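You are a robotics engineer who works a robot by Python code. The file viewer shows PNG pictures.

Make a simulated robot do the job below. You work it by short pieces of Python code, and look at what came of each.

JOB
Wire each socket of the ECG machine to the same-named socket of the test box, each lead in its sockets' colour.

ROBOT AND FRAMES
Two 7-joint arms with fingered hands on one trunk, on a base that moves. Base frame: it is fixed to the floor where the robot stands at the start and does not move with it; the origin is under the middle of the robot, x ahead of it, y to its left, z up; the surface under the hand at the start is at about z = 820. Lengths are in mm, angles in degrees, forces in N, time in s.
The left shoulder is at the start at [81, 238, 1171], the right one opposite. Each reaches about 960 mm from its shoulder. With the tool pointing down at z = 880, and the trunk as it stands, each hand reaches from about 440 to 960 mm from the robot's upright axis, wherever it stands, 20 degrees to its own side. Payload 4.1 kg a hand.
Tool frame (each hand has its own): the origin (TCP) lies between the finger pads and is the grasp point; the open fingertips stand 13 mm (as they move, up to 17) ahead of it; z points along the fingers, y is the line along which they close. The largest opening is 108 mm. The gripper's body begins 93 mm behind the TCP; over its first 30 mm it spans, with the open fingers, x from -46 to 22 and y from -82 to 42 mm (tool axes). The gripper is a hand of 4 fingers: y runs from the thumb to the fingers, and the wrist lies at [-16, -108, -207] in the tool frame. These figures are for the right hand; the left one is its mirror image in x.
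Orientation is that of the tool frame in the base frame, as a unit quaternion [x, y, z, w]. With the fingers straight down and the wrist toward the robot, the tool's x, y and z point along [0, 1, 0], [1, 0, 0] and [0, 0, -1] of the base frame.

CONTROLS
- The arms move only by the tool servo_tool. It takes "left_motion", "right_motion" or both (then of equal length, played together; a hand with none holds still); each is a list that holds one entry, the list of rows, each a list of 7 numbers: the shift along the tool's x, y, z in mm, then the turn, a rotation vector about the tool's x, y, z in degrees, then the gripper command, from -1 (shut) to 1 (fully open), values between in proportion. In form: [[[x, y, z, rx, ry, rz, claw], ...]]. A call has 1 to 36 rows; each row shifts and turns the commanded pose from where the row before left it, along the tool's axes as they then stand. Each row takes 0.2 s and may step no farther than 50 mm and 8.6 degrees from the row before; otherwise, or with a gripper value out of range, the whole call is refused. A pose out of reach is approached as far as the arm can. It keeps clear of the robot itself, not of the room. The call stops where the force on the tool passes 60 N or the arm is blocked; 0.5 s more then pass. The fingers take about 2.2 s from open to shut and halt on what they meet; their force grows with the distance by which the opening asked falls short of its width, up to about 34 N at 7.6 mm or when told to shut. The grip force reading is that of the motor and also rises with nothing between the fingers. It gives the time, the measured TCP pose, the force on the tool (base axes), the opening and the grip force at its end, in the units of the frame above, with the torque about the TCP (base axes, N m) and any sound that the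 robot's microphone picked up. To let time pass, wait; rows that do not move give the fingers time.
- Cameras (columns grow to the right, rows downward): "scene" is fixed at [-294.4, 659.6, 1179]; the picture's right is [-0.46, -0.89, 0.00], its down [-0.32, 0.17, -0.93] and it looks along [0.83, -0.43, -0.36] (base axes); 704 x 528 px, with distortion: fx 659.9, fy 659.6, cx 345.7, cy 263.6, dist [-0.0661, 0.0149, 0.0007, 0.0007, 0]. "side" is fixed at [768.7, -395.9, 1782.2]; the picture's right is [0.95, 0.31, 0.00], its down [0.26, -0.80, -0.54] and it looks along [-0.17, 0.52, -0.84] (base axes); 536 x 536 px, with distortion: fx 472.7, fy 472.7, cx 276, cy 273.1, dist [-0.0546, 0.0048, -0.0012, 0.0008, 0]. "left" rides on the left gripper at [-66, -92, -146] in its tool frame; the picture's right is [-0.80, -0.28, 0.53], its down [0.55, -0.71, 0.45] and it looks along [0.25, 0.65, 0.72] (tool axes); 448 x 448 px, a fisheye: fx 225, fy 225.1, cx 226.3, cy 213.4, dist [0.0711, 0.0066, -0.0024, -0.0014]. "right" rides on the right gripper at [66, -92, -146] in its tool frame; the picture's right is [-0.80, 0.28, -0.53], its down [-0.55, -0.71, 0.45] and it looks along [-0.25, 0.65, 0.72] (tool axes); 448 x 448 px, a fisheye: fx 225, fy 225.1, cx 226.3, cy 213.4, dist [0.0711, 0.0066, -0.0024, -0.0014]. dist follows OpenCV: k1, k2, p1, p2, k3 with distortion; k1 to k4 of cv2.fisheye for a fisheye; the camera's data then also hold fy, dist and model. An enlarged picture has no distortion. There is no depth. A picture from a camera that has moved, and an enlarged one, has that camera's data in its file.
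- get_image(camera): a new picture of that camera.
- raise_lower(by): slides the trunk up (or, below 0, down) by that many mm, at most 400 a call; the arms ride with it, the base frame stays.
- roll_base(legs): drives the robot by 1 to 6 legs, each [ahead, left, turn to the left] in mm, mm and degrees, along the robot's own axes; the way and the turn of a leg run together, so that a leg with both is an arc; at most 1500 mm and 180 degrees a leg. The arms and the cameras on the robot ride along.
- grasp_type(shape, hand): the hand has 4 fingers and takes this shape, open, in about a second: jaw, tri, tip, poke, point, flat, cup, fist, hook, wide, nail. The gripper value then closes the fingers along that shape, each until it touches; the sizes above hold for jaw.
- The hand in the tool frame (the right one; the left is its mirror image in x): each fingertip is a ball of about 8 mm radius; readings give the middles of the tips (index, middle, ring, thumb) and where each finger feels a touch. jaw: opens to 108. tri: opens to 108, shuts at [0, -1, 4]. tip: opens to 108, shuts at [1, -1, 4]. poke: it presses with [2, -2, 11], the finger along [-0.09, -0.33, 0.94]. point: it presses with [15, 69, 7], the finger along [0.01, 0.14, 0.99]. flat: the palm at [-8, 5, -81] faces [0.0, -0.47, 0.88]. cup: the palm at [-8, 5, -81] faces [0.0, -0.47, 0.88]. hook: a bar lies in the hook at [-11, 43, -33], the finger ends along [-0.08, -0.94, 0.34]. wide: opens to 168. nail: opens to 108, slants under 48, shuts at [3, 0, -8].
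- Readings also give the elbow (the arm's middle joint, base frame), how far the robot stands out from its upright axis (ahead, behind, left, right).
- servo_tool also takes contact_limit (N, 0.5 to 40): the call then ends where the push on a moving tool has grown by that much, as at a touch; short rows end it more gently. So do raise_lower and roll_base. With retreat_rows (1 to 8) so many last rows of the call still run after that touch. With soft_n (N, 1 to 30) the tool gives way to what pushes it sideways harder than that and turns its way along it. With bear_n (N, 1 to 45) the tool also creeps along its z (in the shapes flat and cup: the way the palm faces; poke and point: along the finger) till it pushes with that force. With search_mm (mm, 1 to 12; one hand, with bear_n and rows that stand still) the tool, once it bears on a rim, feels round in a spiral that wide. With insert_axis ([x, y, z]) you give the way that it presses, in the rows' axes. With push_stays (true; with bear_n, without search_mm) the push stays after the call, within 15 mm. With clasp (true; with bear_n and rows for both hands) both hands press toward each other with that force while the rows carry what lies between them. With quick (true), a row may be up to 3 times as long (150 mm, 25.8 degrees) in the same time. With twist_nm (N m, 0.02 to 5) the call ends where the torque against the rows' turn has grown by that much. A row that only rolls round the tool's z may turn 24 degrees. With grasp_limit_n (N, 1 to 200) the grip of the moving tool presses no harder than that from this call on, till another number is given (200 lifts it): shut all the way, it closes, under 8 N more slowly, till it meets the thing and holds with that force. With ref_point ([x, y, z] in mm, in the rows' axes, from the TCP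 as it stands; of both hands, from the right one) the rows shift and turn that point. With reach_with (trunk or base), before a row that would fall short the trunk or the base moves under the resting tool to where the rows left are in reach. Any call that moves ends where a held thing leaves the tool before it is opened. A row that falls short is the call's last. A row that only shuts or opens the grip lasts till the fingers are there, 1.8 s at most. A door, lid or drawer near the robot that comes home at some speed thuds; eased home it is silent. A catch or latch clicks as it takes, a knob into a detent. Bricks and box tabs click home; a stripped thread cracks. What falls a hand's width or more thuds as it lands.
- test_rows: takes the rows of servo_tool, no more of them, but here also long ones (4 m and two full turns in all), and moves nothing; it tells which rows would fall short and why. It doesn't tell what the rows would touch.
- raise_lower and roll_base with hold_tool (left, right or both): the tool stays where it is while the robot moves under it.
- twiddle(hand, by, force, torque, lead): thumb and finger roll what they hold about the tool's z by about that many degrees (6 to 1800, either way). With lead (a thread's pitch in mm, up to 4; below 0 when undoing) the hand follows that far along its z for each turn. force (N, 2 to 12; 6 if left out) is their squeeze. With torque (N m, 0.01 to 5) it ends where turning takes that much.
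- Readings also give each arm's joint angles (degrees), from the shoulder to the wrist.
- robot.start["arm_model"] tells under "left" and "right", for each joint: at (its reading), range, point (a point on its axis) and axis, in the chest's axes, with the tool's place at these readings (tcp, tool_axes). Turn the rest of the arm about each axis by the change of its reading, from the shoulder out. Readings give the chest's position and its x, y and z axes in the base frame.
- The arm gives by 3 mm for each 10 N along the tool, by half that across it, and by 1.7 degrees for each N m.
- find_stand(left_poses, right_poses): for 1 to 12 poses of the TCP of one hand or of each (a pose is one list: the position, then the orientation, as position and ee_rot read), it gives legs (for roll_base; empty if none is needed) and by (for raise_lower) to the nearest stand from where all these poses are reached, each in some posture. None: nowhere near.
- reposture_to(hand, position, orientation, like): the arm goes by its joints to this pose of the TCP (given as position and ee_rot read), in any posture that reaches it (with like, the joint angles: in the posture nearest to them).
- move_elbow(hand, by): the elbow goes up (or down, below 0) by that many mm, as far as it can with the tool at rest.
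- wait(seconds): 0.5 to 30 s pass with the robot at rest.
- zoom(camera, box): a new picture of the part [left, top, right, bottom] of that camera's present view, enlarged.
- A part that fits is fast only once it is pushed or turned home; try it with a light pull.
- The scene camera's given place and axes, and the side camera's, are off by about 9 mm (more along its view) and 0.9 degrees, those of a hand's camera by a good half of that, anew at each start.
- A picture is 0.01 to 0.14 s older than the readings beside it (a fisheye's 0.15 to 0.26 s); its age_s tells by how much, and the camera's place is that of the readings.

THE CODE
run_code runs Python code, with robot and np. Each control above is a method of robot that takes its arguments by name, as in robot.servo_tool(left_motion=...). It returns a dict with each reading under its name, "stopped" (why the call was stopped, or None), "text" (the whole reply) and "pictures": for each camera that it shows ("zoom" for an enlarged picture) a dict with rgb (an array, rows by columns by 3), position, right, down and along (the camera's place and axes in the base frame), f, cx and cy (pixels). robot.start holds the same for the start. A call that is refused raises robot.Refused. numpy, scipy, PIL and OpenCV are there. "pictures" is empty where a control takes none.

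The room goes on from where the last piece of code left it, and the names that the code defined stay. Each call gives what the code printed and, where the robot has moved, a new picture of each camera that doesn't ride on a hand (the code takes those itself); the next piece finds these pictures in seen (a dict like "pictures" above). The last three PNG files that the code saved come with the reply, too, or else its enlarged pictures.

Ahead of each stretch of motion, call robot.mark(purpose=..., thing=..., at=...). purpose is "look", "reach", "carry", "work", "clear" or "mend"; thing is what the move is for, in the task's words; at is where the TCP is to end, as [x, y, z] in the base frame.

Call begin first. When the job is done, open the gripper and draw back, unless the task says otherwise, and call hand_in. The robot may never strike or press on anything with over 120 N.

Request:
begin()

```text
The code runs in /workdir/runs/start0.
time: 0.0
left_position: [535.6, 441.3, 1157.1]
left_ee_rot: [0.707, 0.707, 0.0, -0.001]
left_ft_force: [-0.7, 0.3, -0.1]
left_torque: [0.02, 0.03, -0.01]
left_finger_gap: 107.8
left_grasp_force: 0.2
left_shape: jaw
left_fingertips: [[-9.7, 62.0, 4.5], [9.4, 61.7, 3.9], [27.6, 62.0, -0.8], [7.2, -60.9, 1.5]]
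left_joint angles: [29.7, 90.1, 1.6, 125.0, 83.4, -86.4, 43.4]
left_elbow: [166.6, 613.8, 1202.0]
right_position: [512.4, -108.8, 1124.8]
right_ee_rot: [0.707, 0.707, -0.002, 0.001]
right_ft_force: [-0.1, -0.2, -0.5]
right_torque: [0.03, 0.0, -0.01]
right_finger_gap: 107.7
right_grasp_force: 0.0
right_shape: jaw
right_fingertips: [[8.7, 60.5, 3.4], [-9.6, 61.7, 3.8], [-28.4, 62.4, -0.1], [-6.8, -61.2, 2.1]]
right_joint angles: [87.0, 57.4, -48.2, 120.1, -106.2, 101.9, -104.0]
right_elbow: [401.8, -451.8, 1262.1]
trunk travel left (down, up): [-675.0, 265.0]
robot x, y, heading: [0.7, -1.5, 0.0]
stands out: [617.0, 289.0, 687.0, 525.0]
chest position: [3.6, 1.3, 1168.1]
chest axes: [[1.0, 0.0, -0.0034], [0.0, 1.0, -0.0011], [0.0034, 0.0011, 1.0]]
at 0 s; pictures: scene, side
```

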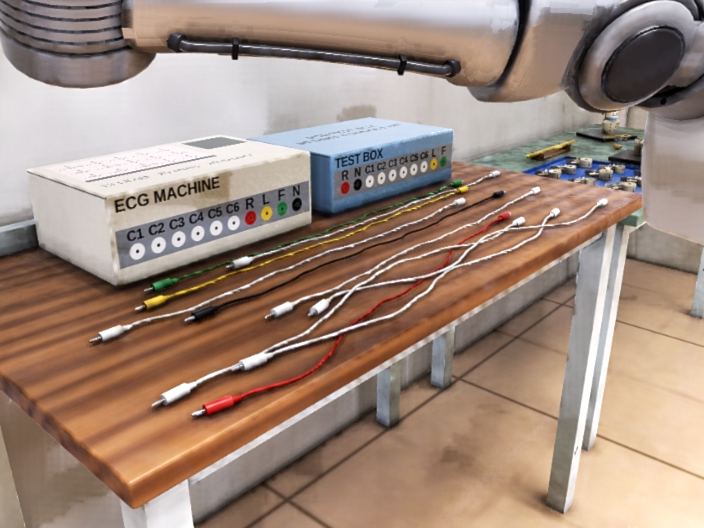

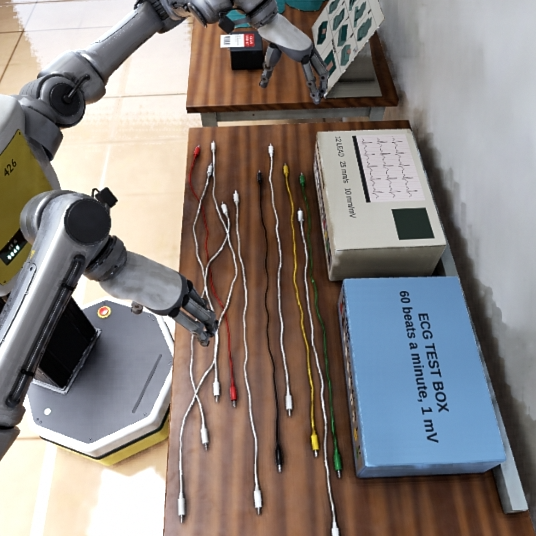

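```python
import numpy as np, cv2, json
from PIL import Image
print({k:(v if k not in('pictures',) else list(v.keys())) for k,v in robot.start.items() if k!='text'})
for k,v in robot.start['pictures'].items():
    print(k,{a:(b if a!='rgb' else b.shape) for a,b in v.items()})
z1=robot.zoom(camera='scene',box=[100,150,320,315])
z2=robot.zoom(camera='scene',box=[310,120,470,240])
z3=robot.zoom(camera='scene',box=[70,230,350,440])
for z in (z1,z2,z3):
    print({a:(b if a!='rgb' else b.shape) for a,b in z['pictures']['zoom'].items()})
```

```text
{'stopped': None, 'time': 0.0, 'left_position': [535.6, 441.3, 1157.1], 'left_ee_rot': [0.707, 0.707, 0.0, -0.001], 'left_ft_force': [-0.7, 0.3, -0.1], 'left_torque': [0.02, 0.03, -0.01], 'left_finger_gap': 107.8, 'left_grasp_force': 0.2, 'left_shape': 'jaw', 'left_fingertips': [[-9.7, 62.0, 4.5], [9.4, 61.7, 3.9], [27.6, 62.0, -0.8], [7.2, -60.9, 1.5]], 'left_joint angles': [29.7, 90.1, 1.6, 125.0, 83.4, -86.4, 43.4], 'left_elbow': [166.6, 613.8, 1202.0], 'right_position': [512.4, -108.8, 1124.8], 'right_ee_rot': [0.707, 0.707, -0.002, 0.001], 'right_ft_force': [-0.1, -0.2, -0.5], 'right_torque': [0.03, 0.0, -0.01], 'right_finger_gap': 107.7, 'right_grasp_force': 0.0, 'right_shape': 'jaw', 'right_fingertips': [[8.7, 60.5, 3.4], [-9.6, 61.7, 3.8], [-28.4, 62.4, -0.1], [-6.8, -61.2, 2.1]], 'right_joint angles': [87.0, 57.4, -48.2, 120.1, -106.2, 101.9, -104.0], 'right_elbow': [401.8, -451.8, 1262.1], 'trunk travel left (down, up)': [-675.0, 265.0], 'robot x, y, heading': [0.7, -1.5, 0.0], 'stands out': [617.0, 289.0, 687.0, 525.0], 'chest position': [3.6, 1.3, 1168.1], 'chest axes': [[1.0, 0.0, -0.0034], [0.0, 1.0, -0.0011], [0.0034, 0.0011, 1.0]], 'pictures': ['scene', 'right', 'left', 'side'], 'arm_model': {'left': {'at': [29.72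, 90.07, 1.65, 124.99, 83.37, -86.35, 43.42], 'range': [[-66.0, 170.0], [-23.0, 147.0], [-147.0, 147.0], [2.0, 144.0], [-164.0, 164.0], [-115.0, 115.0], [-172.0, 172.0]], 'point': [[66.0, 164.3, 0.7], [76.7, 237.1, 3.6], [93.5, 350.6, 8.1], [159.5, 611.0, 34.6], [243.6, 561.3, 85.7], [417.3, 454.6, 200.0], [450.7, 454.6, 156.3]], 'axis': [[0.001, -0.955, -0.2966], [0.8668, -0.147, 0.4764], [-0.1458, -0.9885, -0.0398], [0.5015, -0.0391, -0.8643], [-0.615, 0.6865, -0.388], [-0.5465, -0.7258, -0.4179], [-0.6064, -0.0012, 0.7952]], 'slides': [False, False, False, False, False, False, False], 'tcp': [526.7, 438.7, -6.3], 'tool_axes': [[0.0, 1.0, 0.0015], [1.0, 0.0, 0.0058], [0.0058, 0.0015, -1.0]]}, 'right': {'at': [86.96, 57.41, -48.22, 120.09, -106.19, 101.89, -104.03], 'range': [[-66.0, 170.0], [-23.0, 147.0], [-147.0, 147.0], [2.0, 144.0], [-164.0, 164.0], [-115.0, 115.0], [-172.0, 172.0]], 'point': [[66.0, -167.0, 0.3], [87.6, -234.5, 20.0], [175.1, -306.8, 37.7], [395.6, -452.2, 93.1], [431.2, -357.5, 136.9], [395.1, -128.7, 167.7], [428.5, -128.6, 124.0]], 'axis': [[-0.001, -0.9557, 0.2944], [-0.0497, -0.294, -0.9545], [0.762, -0.629, 0.1541], [-0.3932, -0.2603, 0.8819], [0.0632, 0.9492, 0.3083], [-0.7713, 0.2425, -0.5885], [0.6067, 0.0007, -0.7949]], 'slides': [False, False, False, False, False, False, False], 'tcp': [504.6, -112.3, -38.5], 'tool_axes': [[-0.0004, 1.0, 0.0006], [1.0, 0.0004, 0.0062], [0.0062, 0.0006, -1.0]]}}}
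scene {'position': array([-294.4,  659.6, 1179. ]), 'right': array([-0.4594, -0.8882,  0.    ]), 'down': array([-0.3208,  0.1659, -0.9325]), 'along': array([ 0.8283, -0.4284, -0.3612]), 'f': 659.9, 'cx': 345.7, 'cy': 263.6, 'fy': 659.6, 'dist': array([-0.0661,  0.0149,  0.0007,  0.0007,  0.    ]), 'model': 'radial', 'age_s': 0.064, 'rgb': (528, 704, 3)}
right {'position': array([ 420.7,  -45.1, 1271.2]), 'right': array([ 0.2821, -0.7972,  0.5337]), 'down': array([-0.706 , -0.5492, -0.4471]), 'along': array([ 0.6496, -0.2507, -0.7178]), 'f': 225.0, 'cx': 226.3, 'cy': 213.4, 'fy': 225.1, 'dist': array([ 0.0711,  0.0066, -0.0024, -0.0014]), 'model': 'fisheye', 'age_s': 0.219, 'rgb': (448, 448, 3)}
left {'position': array([ 443.3,  375.3, 1305.2]), 'right': array([-0.2838, -0.7985, -0.5308]), 'down': array([-0.7063,  0.5485, -0.4474]), 'along': array([ 0.6485,  0.2479, -0.7198]), 'f': 225.0, 'cx': 226.3, 'cy': 213.4, 'fy': 225.1, 'dist': array([ 0.0711,  0.0066, -0.0024, -0.0014]), 'model': 'fisheye', 'age_s': 0.19, 'rgb': (448, 448, 3)}
side {'position': array([ 768.7, -395.9, 1782.2]), 'right': array([0.9515, 0.3077, 0.    ]), 'down': array([ 0.2584, -0.7992, -0.5427]), 'along': array([-0.167 ,  0.5163, -0.84  ]), 'f': 472.7, 'cx': 276.0, 'cy': 273.1, 'fy': 472.7, 'dist': array([-0.0546,  0.0048, -0.0012,  0.0008,  0.    ]), 'model': 'radial', 'age_s': 0.048, 'rgb': (536, 536, 3)}
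{'position': array([-294.4,  659.6, 1179. ]), 'right': array([-0.4594, -0.8882,  0.    ]), 'down': array([-0.3208,  0.1659, -0.9325]), 'along': array([ 0.8283, -0.4284, -0.3612]), 'f': 2073.8, 'cx': 783.0, 'cy': 361.7, 'age_s': 0.064, 'rgb': (525, 704, 3)}
{'position': array([-294.4,  659.6, 1179. ]), 'right': array([-0.4594, -0.8882,  0.    ]), 'down': array([-0.3208,  0.1659, -0.9325]), 'along': array([ 0.8283, -0.4284, -0.3612]), 'f': 2863.8, 'cx': 158.5, 'cy': 627.0, 'age_s': 0.064, 'rgb': (525, 704, 3)}
{'position': array([-294.4,  659.6, 1179. ]), 'right': array([-0.4594, -0.8882,  0.    ]), 'down': array([-0.3208,  0.1659, -0.9325]), 'along': array([ 0.8283, -0.4284, -0.3612]), 'f': 1623.6, 'cx': 691.5, 'cy': 83.8, 'age_s': 0.064, 'rgb': (525, 704, 3)}
at 0 s; pictures: 002_zoom.png, 003_zoom.png, 004_zoom.png
```

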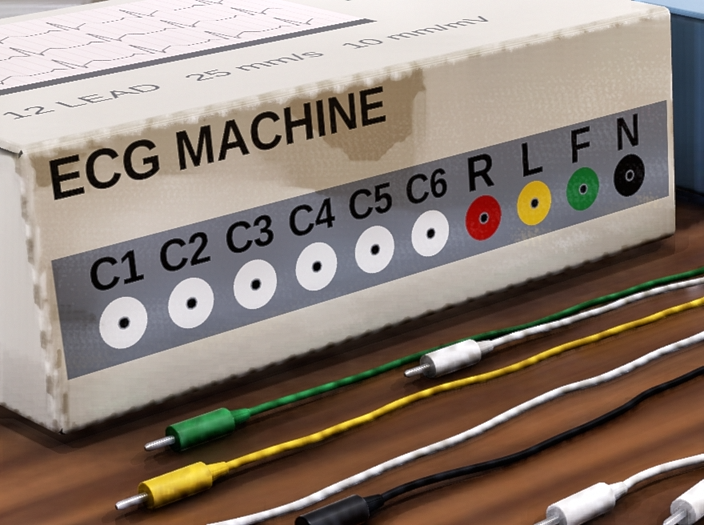

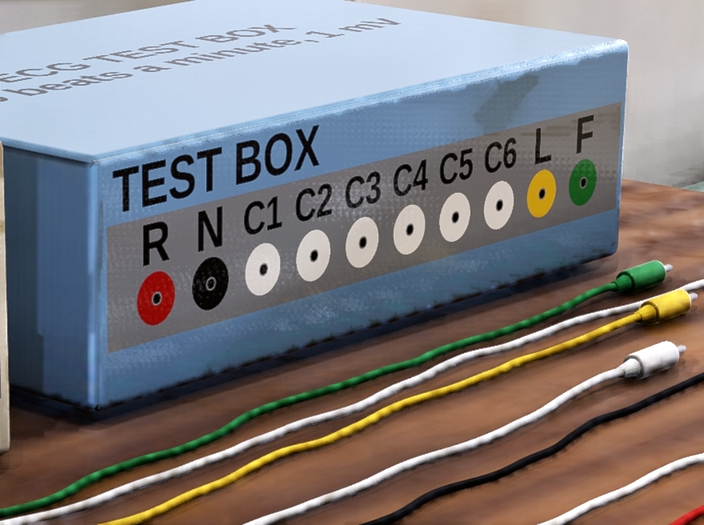

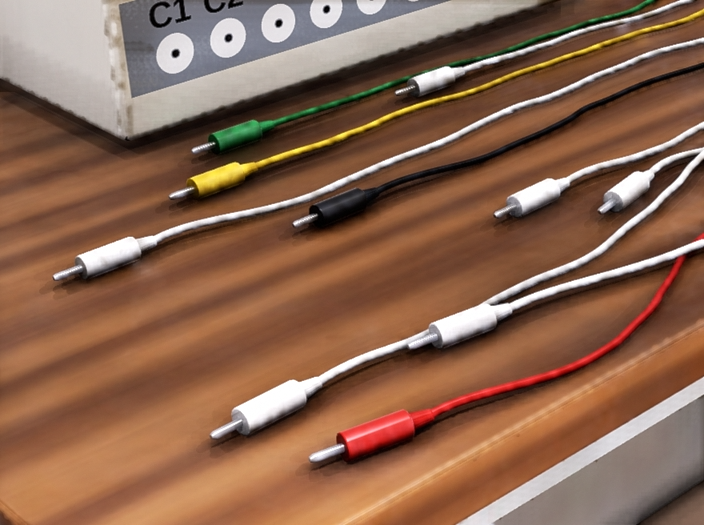

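```python
import os
def save(p,name,scale=1):
    im=Image.fromarray(p['rgb'])
    if scale!=1: im=im.resize((int(im.width*scale),int(im.height*scale)),Image.LANCZOS)
    im.save(name)
s1=robot.zoom(camera='side',box=[170,120,350,300])['pictures']['zoom']
s2=robot.zoom(camera='side',box=[160,350,346,536])['pictures']['zoom']
s3=robot.zoom(camera='side',box=[160,210,346,396])['pictures']['zoom']
save(s1,'a1.png',1.7);save(s2,'a2.png',1.7);save(s3,'a3.png',1.7)
```

```text
at 0 s; pictures: a1.png, a2.png, a3.png
```

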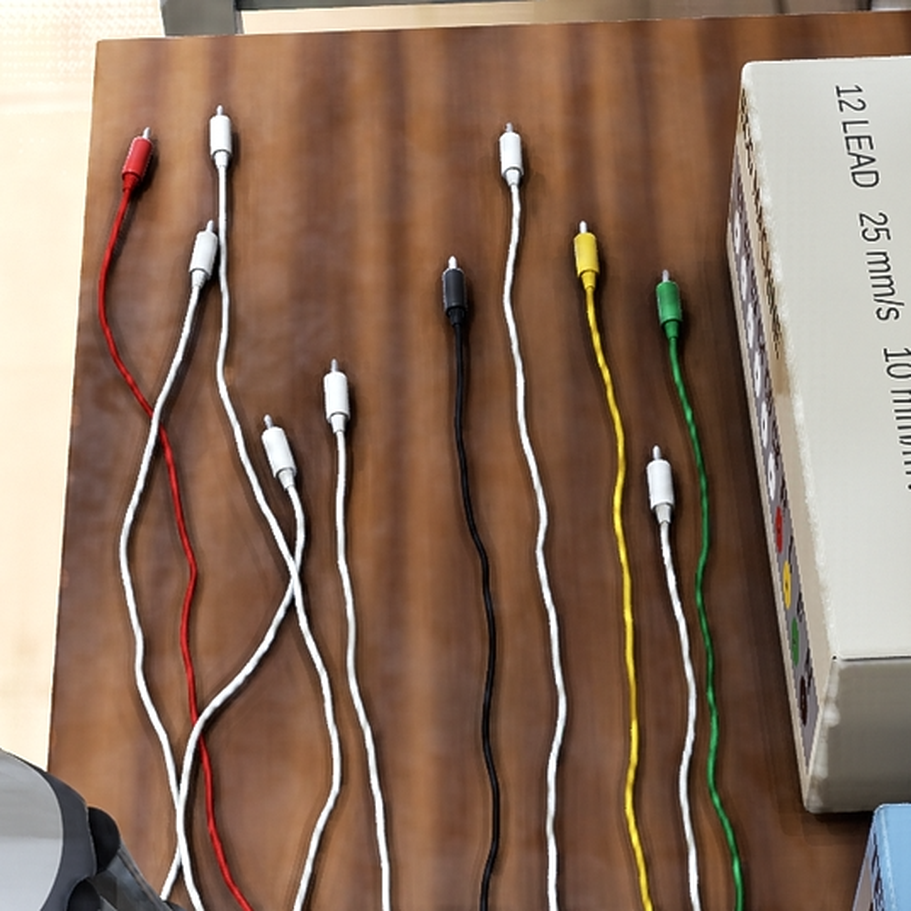

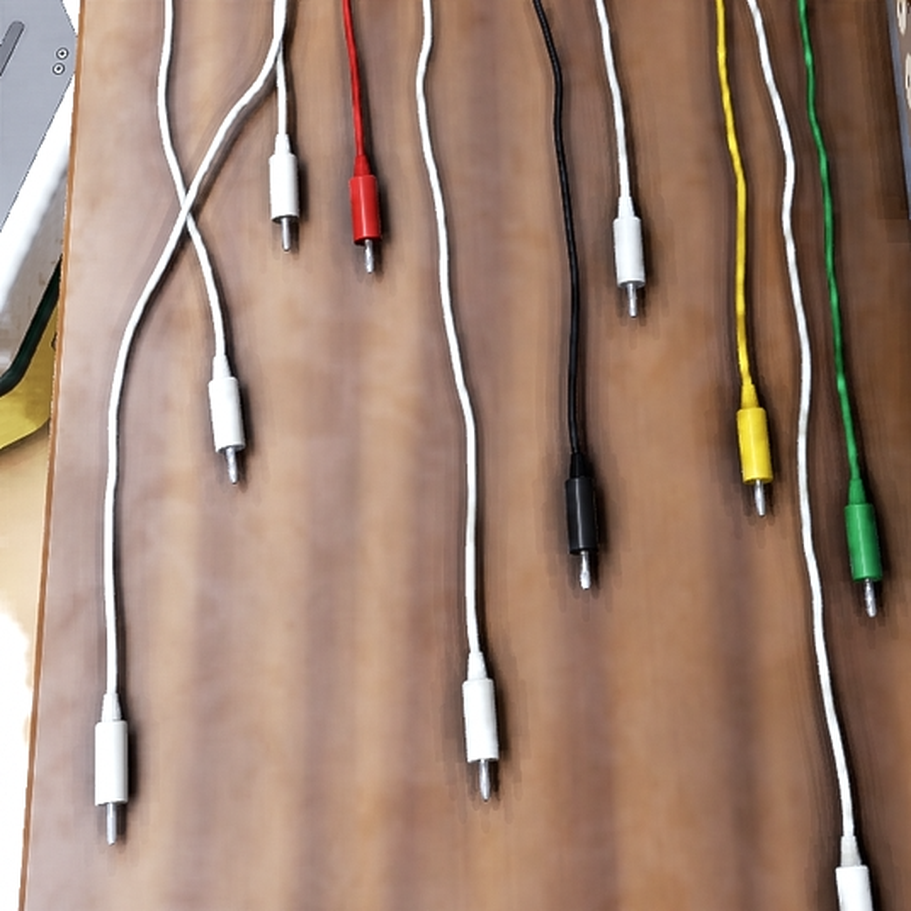

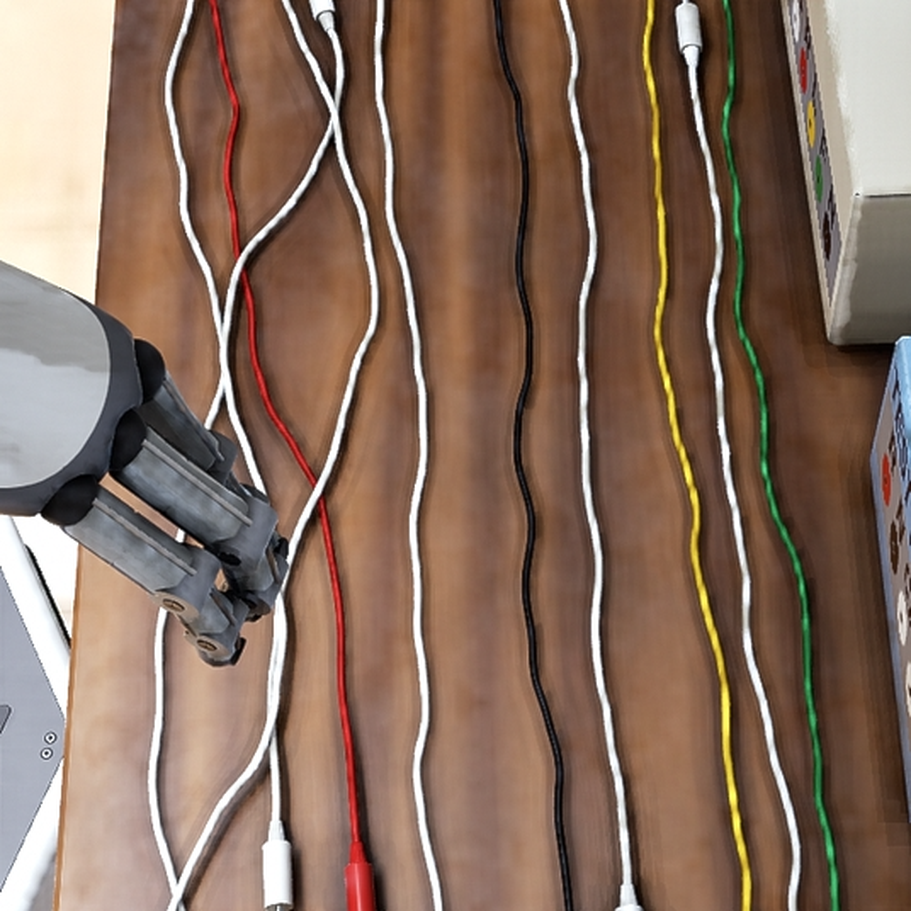

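```python
L0=robot.get_image(camera='left')['pictures']['left']
R0=robot.get_image(camera='right')['pictures']['right']
save(L0,'a1.png',2);save(R0,'a2.png',2)
```

```text
at 0 s; pictures: a1.png, a2.png
```

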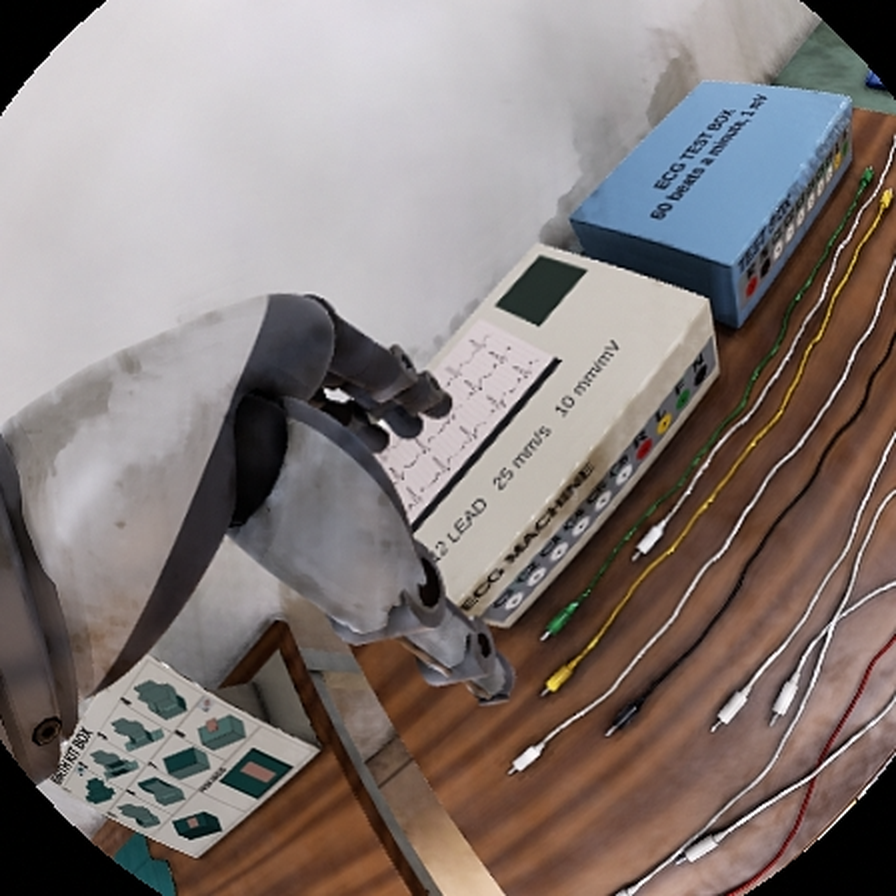

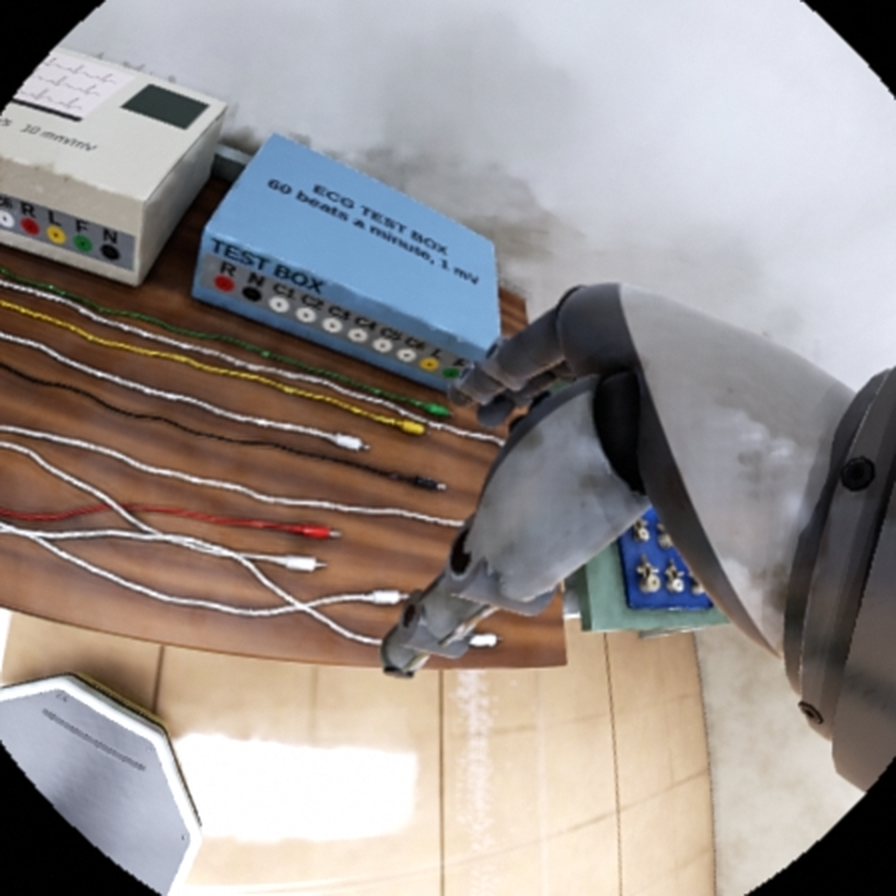

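```python
from scipy.spatial.transform import Rotation as Rot
from scipy.optimize import least_squares
np.set_printoptions(precision=1,suppress=True,linewidth=200)
def camR(c): # rows right,down,along
    M=np.array([c['right'],c['down'],c['along']],float)
    U,_,Vt=np.linalg.svd(M); return U@Vt
def pix2n(c,uv):
    uv=np.asarray(uv,float).reshape(-1,1,2)
    K=np.array([[c['f'],0,c['cx']],[0,c.get('fy',c['f']),c['cy']],[0,0,1]])
    m=c.get('model')
    if m=='fisheye':
        x=(uv[:,0,0]-K[0,2])/K[0,0]; y=(uv[:,0,1]-K[1,2])/K[1,1]
        td=np.hypot(x,y); k=c['dist']; t=td.copy()
        for _ in range(20):
            f=t*(1+k[0]*t**2+k[1]*t**4+k[2]*t**6+k[3]*t**8)-td
            df=1+3*k[0]*t**2+5*k[1]*t**4+7*k[2]*t**6+9*k[3]*t**8
            t-=f/df
        s=np.sin(t)/np.maximum(td,1e-9)
        return np.c_[x*s,y*s,np.cos(t)]
    if m=='radial': n=cv2.undistortPoints(uv,K,np.array(c['dist']))[:,0]
    else: n=np.c_[(uv[:,0,0]-K[0,2])/K[0,0],(uv[:,0,1]-K[1,2])/K[1,1]]
    d=np.c_[n,np.ones(len(n))]; return d/np.linalg.norm(d,axis=1)[:,None]
def n2pix(c,d):
    d=np.asarray(d,float).reshape(-1,3)
    fx,fy=c['f'],c.get('fy',c['f']); m=c.get('model')
    if m=='fisheye':
        r=np.hypot(d[:,0],d[:,1]); t=np.arctan2(r,d[:,2]); k=c['dist']
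        td=t*(1+k[0]*t**2+k[1]*t**4+k[2]*t**6+k[3]*t**8)
        return np.c_[fx*td*d[:,0]/np.maximum(r,1e-9)+c['cx'],fy*td*d[:,1]/np.maximum(r,1e-9)+c['cy']]
    x=d[:,0]/d[:,2];y=d[:,1]/d[:,2]
    if m=='radial':
        k1,k2,p1,p2,k3=c['dist']; r2=x*x+y*y; g=1+k1*r2+k2*r2**2+k3*r2**3
        x,y=x*g+2*p1*x*y+p2*(r2+2*x*x), y*g+p1*(r2+2*y*y)+2*p2*x*y
    return np.c_[fx*x+c['cx'],fy*y+c['cy']]
def ray0(c,uv): return np.array(c['position'],float), pix2n(c,uv)@camR(c)
def onz0(c,uv,z):
    o,d=ray0(c,uv); return o+d*((z-o[2])/d[:,2])[:,None]
def tri(rays):
    A=np.zeros((3,3));b=np.zeros(3)
    for o,d in rays:
        d=np.ravel(d); P=np.eye(3)-np.outer(d,d); A+=P;b+=P@o
    p=np.linalg.solve(A,b)
    return p,[np.linalg.norm(np.cross(p-o,np.ravel(d))) for o,d in rays]
P0=robot.start['pictures']
print('table corner side',onz0(P0['side'],[[189,128],[164,535],[410,121]],820))
print('table corner scene',onz0(P0['scene'],[[132,487],[641,197]],820))
# red plug left end
print(tri([ray0(P0['scene'],[193,415]),ray0(P0['side'],[199,145])]))
print(tri([ray0(P0['scene'],[89,343]),ray0(P0['side'],[271,144])]))
print(tri([ray0(P0['scene'],[251,218]),ray0(P0['left'],[322.5,224]),ray0(P0['right'],[15,114])]))
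print(tri([ray0(P0['scene'],[345,188]),ray0(P0['left'],[375.5,143]),ray0(P0['right'],[112,141.5])]))
print(tri([ray0(P0['scene'],[444,161]),ray0(P0['left'],[421.5,76]),ray0(P0['right'],[226,187])]))
print(tri([ray0(P0['scene'],[137,251]),ray0(P0['left'],[257,301])]))
```

```text
table corner side [[ 163.1  614.6  820. ]
 [ 558.  -405.4  820. ]
 [ 799.4  855.6  820. ]]
table corner scene [[ 163.5  617.7  820. ]
 [ 588.  -486.5  820. ]]
(array([227.3, 547.5, 828.6]), [np.float64(1.4476356832913881), np.float64(1.4476356832916113)])
(array([425.9, 616. , 826.6]), [np.float64(0.0057434244316033455), np.float64(0.005743424431801458)])
(array([658.2, 339. , 876.9]), [np.float64(6.62106557411271), np.float64(2.415069447027223), np.float64(8.630204765909925)])
(array([747.9, 126. , 879.5]), [np.float64(6.864578016162676), np.float64(2.5921317613435506), np.float64(8.882147911085525)])
(array([ 840.1, -155.8,  880.2]), [np.float64(6.165540223141614), np.float64(3.140802470633358), np.float64(7.970760701224126)])
(array([583.3, 529.6, 873.6]), [np.float64(3.3197255299666737), np.float64(3.3197255299665525)])
at 0 s; pictures: none, as the robot has not moved
```

```python
import time
FULL={k:robot.get_image(camera=k)['pictures'][k] for k in ('scene','side','left','right')}
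def proj0(c,P):
    P=np.asarray(P,float).reshape(-1,3)
    return n2pix(c,(P-np.array(c['position']))@camR(c).T)
def zbox(cam,uv,half):
    W,H={'scene':(704,528),'side':(536,536)}.get(cam,(448,448))
    hw=half; hh=half*H/W
    cx=min(max(uv[0],hw),W-hw); cy=min(max(uv[1],hh),H-hh)
    return robot.zoom(camera=cam,box=[int(round(cx-hw)),int(round(cy-hh)),int(round(cx+hw)),int(round(cy+hh))])['pictures']['zoom']
def montage(ims,name,cols=2,scale=1):
    ims=[i['rgb'] if isinstance(i,dict) else i for i in ims]
    ims=[cv2.resize(i,None,fx=scale,fy=scale,interpolation=cv2.INTER_CUBIC) if scale!=1 else i for i in ims]
    h=max(i.shape[0] for i in ims);w=max(i.shape[1] for i in ims)
    rows=(len(ims)+cols-1)//cols
    M=np.zeros((rows*h,cols*w,3),np.uint8)
    for k,i in enumerate(ims): M[k//cols*h:k//cols*h+i.shape[0],k%cols*w:k%cols*w+i.shape[1]]=i
    Image.fromarray(M).save(name)
Z={}
Z['sE1']=zbox('scene',(175,238),58); Z['sE2']=zbox('scene',(262,212),58); Z['sT']=zbox('scene',(394,175),62)
Z['lE1']=zbox('left',(275,278),38); Z['lE2']=zbox('left',(330,212),38); Z['lT']=zbox('left',(398,112),42)
Z['rE']=zbox('right',(38,118),38); Z['rT1']=zbox('right',(138,152),38); Z['rT2']=zbox('right',(198,175),38)
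montage([Z['sE1'],Z['sE2'],Z['sT']],'a1.png',2)
montage([Z[k] for k in('lE1','lE2','lT','rE','rT1','rT2')],'a2.png',3)
for k in Z: print(k,Z[k]['rgb'].shape,Z[k]['f'],Z[k]['cx'],Z[k]['cy'],Z[k]['along'])
```

```text
sE1 (525, 704, 3) 3898.1 1367.4 415.3 [ 0.8 -0.4 -0.4]
sE2 (525, 704, 3) 3909.2 849.7 569.6 [ 0.8 -0.4 -0.4]
sT (525, 704, 3) 3655.5 82.9 755.2 [ 0.8 -0.4 -0.4]
lE1 (448, 448, 3) 1165.1 -51.6 -138.4 [ 0.6  0.2 -0.7]
lE2 (448, 448, 3) 1090.0 -326.0 231.5 [ 0.6  0.2 -0.7]
lT (448, 448, 3) 542.1 -349.8 571.2 [ 0.6  0.2 -0.7]
rE (448, 448, 3) 543.2 867.3 559.6 [ 0.6 -0.3 -0.7]
rT1 (448, 448, 3) 1063.3 689.7 551.4 [ 0.6 -0.3 -0.7]
rT2 (448, 448, 3) 1255.4 391.3 449.8 [ 0.6 -0.3 -0.7]
at 0 s; pictures: a1.png, a2.png
```

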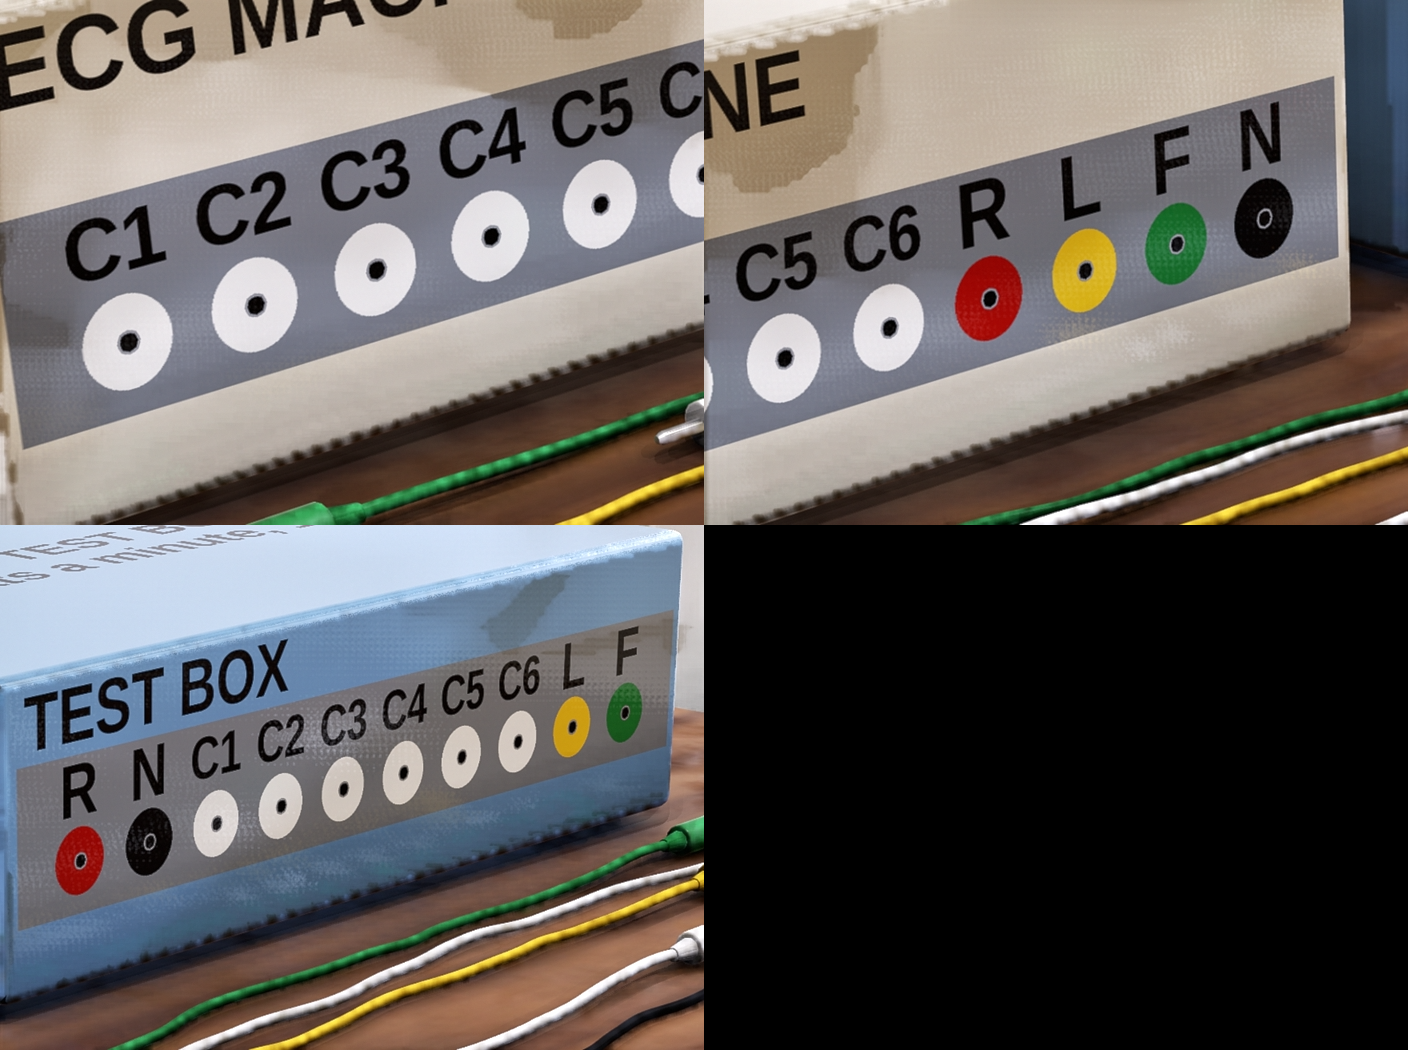

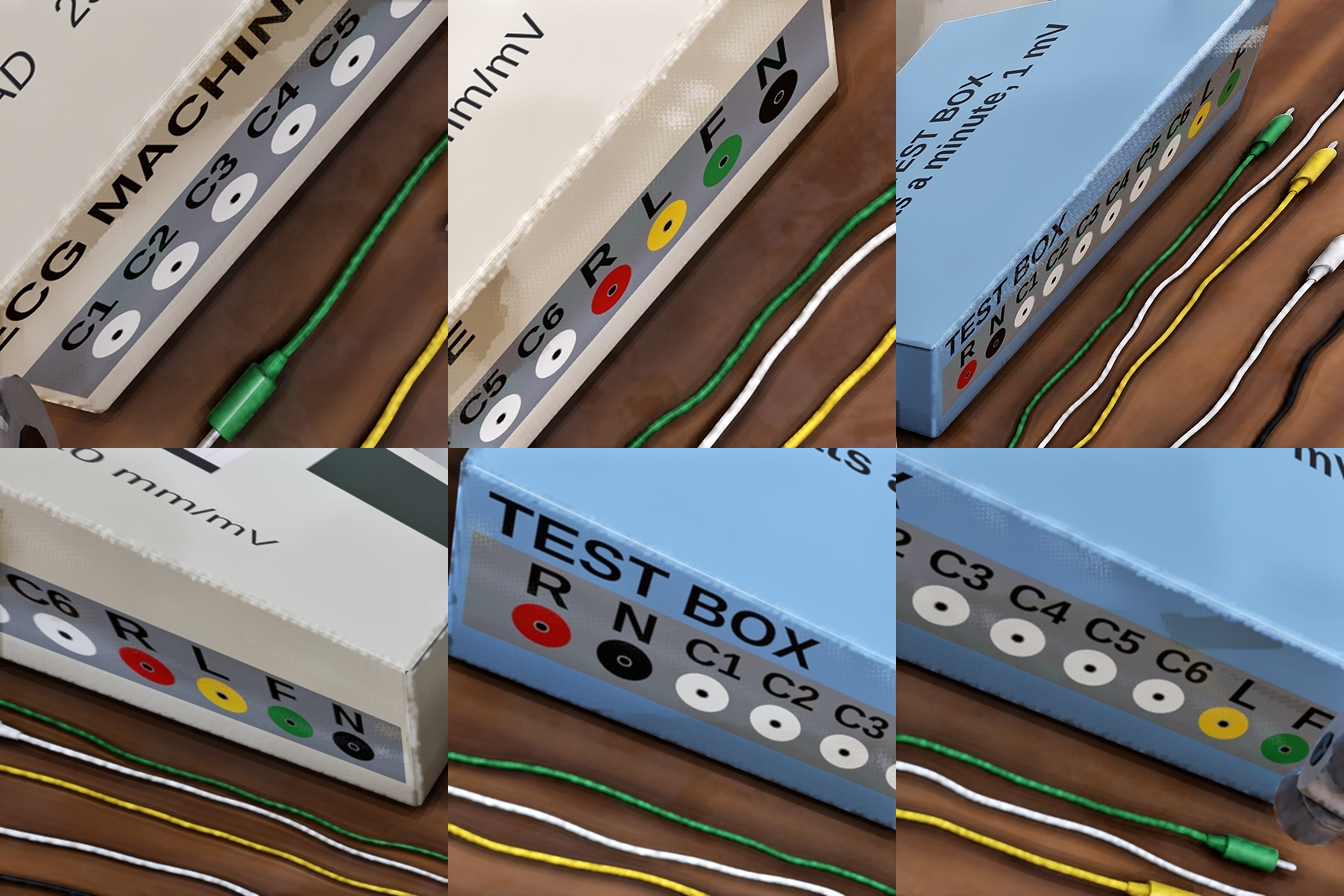

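```python
EN=['C1','C2','C3','C4','C5','C6','R','L','F','N']; TN=['R','N','C1','C2','C3','C4','C5','C6','L','F']
raw={'sE1':('E',{'C1':(128,342),'C2':(256,304),'C3':(376,270),'C4':(491,236),'C5':(600,204)}),
'sE2':('E',{'C5':(80,358),'C6':(186,327),'R':(286,299),'L':(381,271),'F':(473,244),'N':(560,218)}),
'sT':('T',dict(zip(TN,[(80,336),(149,316),(216,298),(281,281),(343,264),(403,248),(461,232),(517,217),(572,202),(625,188)]))),
'lE1':('E',dict(zip(EN[:5],[(117,334),(176,266),(235,198),(294,129),(354,61)]))),
'lE2':('E',dict(zip(EN[4:],[(53,418),(108,354),(164,290),(219,226),(275,161),(331,97)]))),
'lT':('T',dict(zip(TN,[(71,375),(99,343),(128,311),(157,280),(186,248),(216,216),(245,184),(274,151),(304,119),(334,87)]))),
'rE':('E',dict(zip(EN[5:],[(65,187),(146,218),(221,247),(290,273),(353,297)]))),
'rT1':('T',dict(zip(TN[:5],[(93,178),(177,213),(255,245),(328,275),(396,304)]))),
'rT2':('T',dict(zip(TN[4:],[(45,158),(121,190),(193,220),(262,249),(327,275),(388,301)])))}
def darkblob(img,uv,r):
    g=img.astype(float).max(2); u,v=uv
    for _ in range(3):
        yy,xx=np.mgrid[0:g.shape[0],0:g.shape[1]]
        m=(xx-u)**2+(yy-v)**2<=r*r
        lo,hi=g[m].min(),np.percentile(g[m],80)
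        w=np.clip(((lo+hi)/2-g)/(hi-lo+1e-6)*4+0.5,0,1)*m
        u,v=(w*xx).sum()/w.sum(),(w*yy).sum()/w.sum()
    return np.array([u,v])
SO=[]
for k,(b,d) in raw.items():
    r={'sE1':16,'sE2':14,'sT':10,'lT':4}.get(k,8)
    for n,uv in d.items():
        q=darkblob(Z[k]['rgb'],uv,r) if n in('C1','C2','C3','C4','C5','C6','L') else np.array(uv,float)
        SO.append((k,b,n,q))
    print(k,[(s[2],tuple(np.round(s[3]-d[s[2]],1).tolist())) for s in SO if s[0]==k and s[2] in('C1','C3','C5','C6','L')])
Z['d1']=zbox('side',(215,178),45); Z['d2']=zbox('side',(280,182),45)
Z['d3']=zbox('side',(235,412),45); Z['d4']=zbox('side',(220,490),45); Z['d5']=zbox('side',(305,430),45); Z['d6']=zbox('side',(305,491),45)
montage([Z[k] for k in('d1','d2','d3','d4','d5','d6')],'a1.png',3)
```

```text
sE1 [('C1', (0.4, -0.2)), ('C3', (0.2, -0.4)), ('C5', (0.5, 0.1))]
sE2 [('C5', (0.4, 0.0)), ('C6', (-0.8, 0.5)), ('L', (-0.0, -0.7))]
sT [('C1', (0.5, 0.2)), ('C3', (0.3, -0.2)), ('C5', (0.4, -0.3)), ('C6', (0.6, -0.6)), ('L', (-0.0, -0.4))]
lE1 [('C1', (-0.3, 0.4)), ('C3', (-0.0, -0.3)), ('C5', (-0.9, -0.2))]
lE2 [('C5', (-0.4, 0.2)), ('C6', (0.2, -0.1)), ('L', (0.4, -0.6))]
lT [('C1', (0.5, 0.1)), ('C3', (0.2, 0.1)), ('C5', (-0.5, -0.0)), ('C6', (0.1, 0.5)), ('L', (-0.6, 0.7))]
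rE [('C6', (-0.3, -0.1)), ('L', (0.6, 0.5))]
rT1 [('C1', (-1.2, 0.1)), ('C3', (-0.4, 0.1))]
rT2 [('C3', (-0.4, 0.2)), ('C5', (0.7, 0.0)), ('C6', (0.1, -0.5)), ('L', (-0.2, 0.5))]
at 0 s; pictures: a1.png
```

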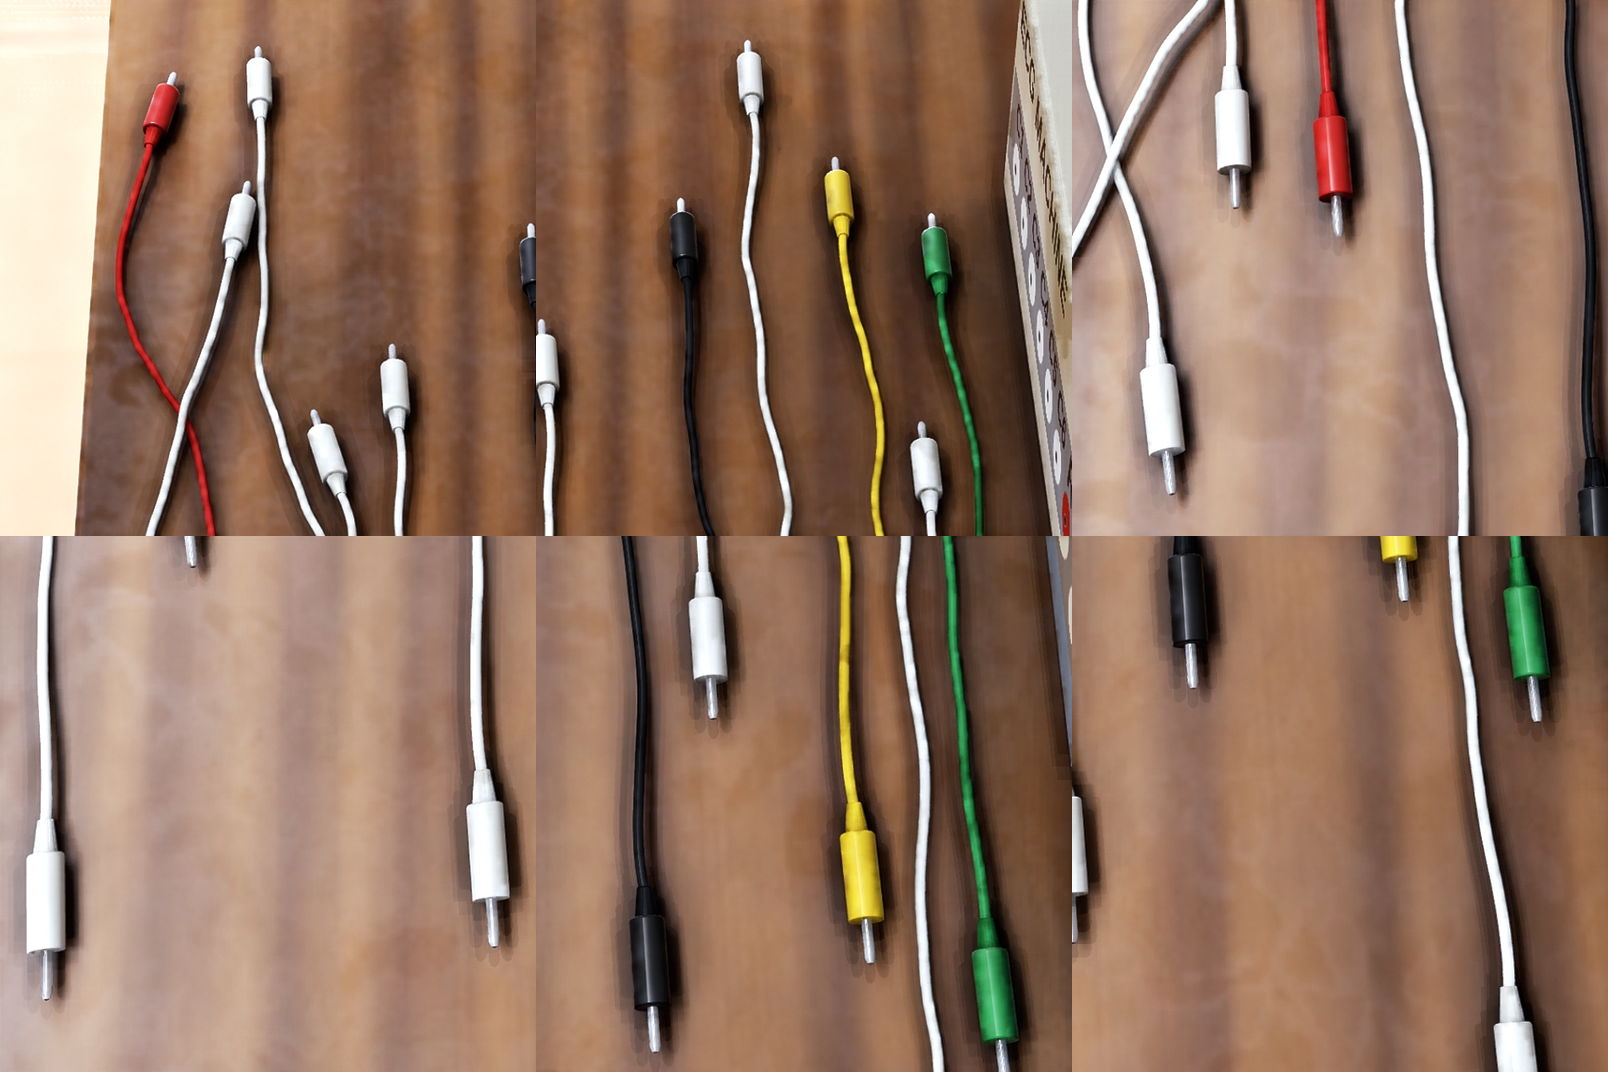

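```python
Z['s1']=zbox('scene',(205,390),68); Z['s2']=zbox('scene',(148,312),66); Z['s3']=zbox('scene',(275,290),62); Z['s4']=zbox('scene',(485,195),60); Z['s5']=zbox('scene',(560,205),60)
montage([Z[k] for k in('s1','s2','s3','s4','s5')],'a1.png',2)
Z['l1']=zbox('left',(287,350),42); Z['l2']=zbox('left',(365,392),50); Z['l3']=zbox('left',(305,295),38)
Z['r1']=zbox('right',(195,222),38); Z['r2']=zbox('right',(172,282),38); Z['r3']=zbox('right',(250,310),38)
montage([Z[k] for k in('l1','l2','l3','r1','r2','r3')],'a2.png',3)
```

```text
at 0 s; pictures: a1.png, a2.png
```

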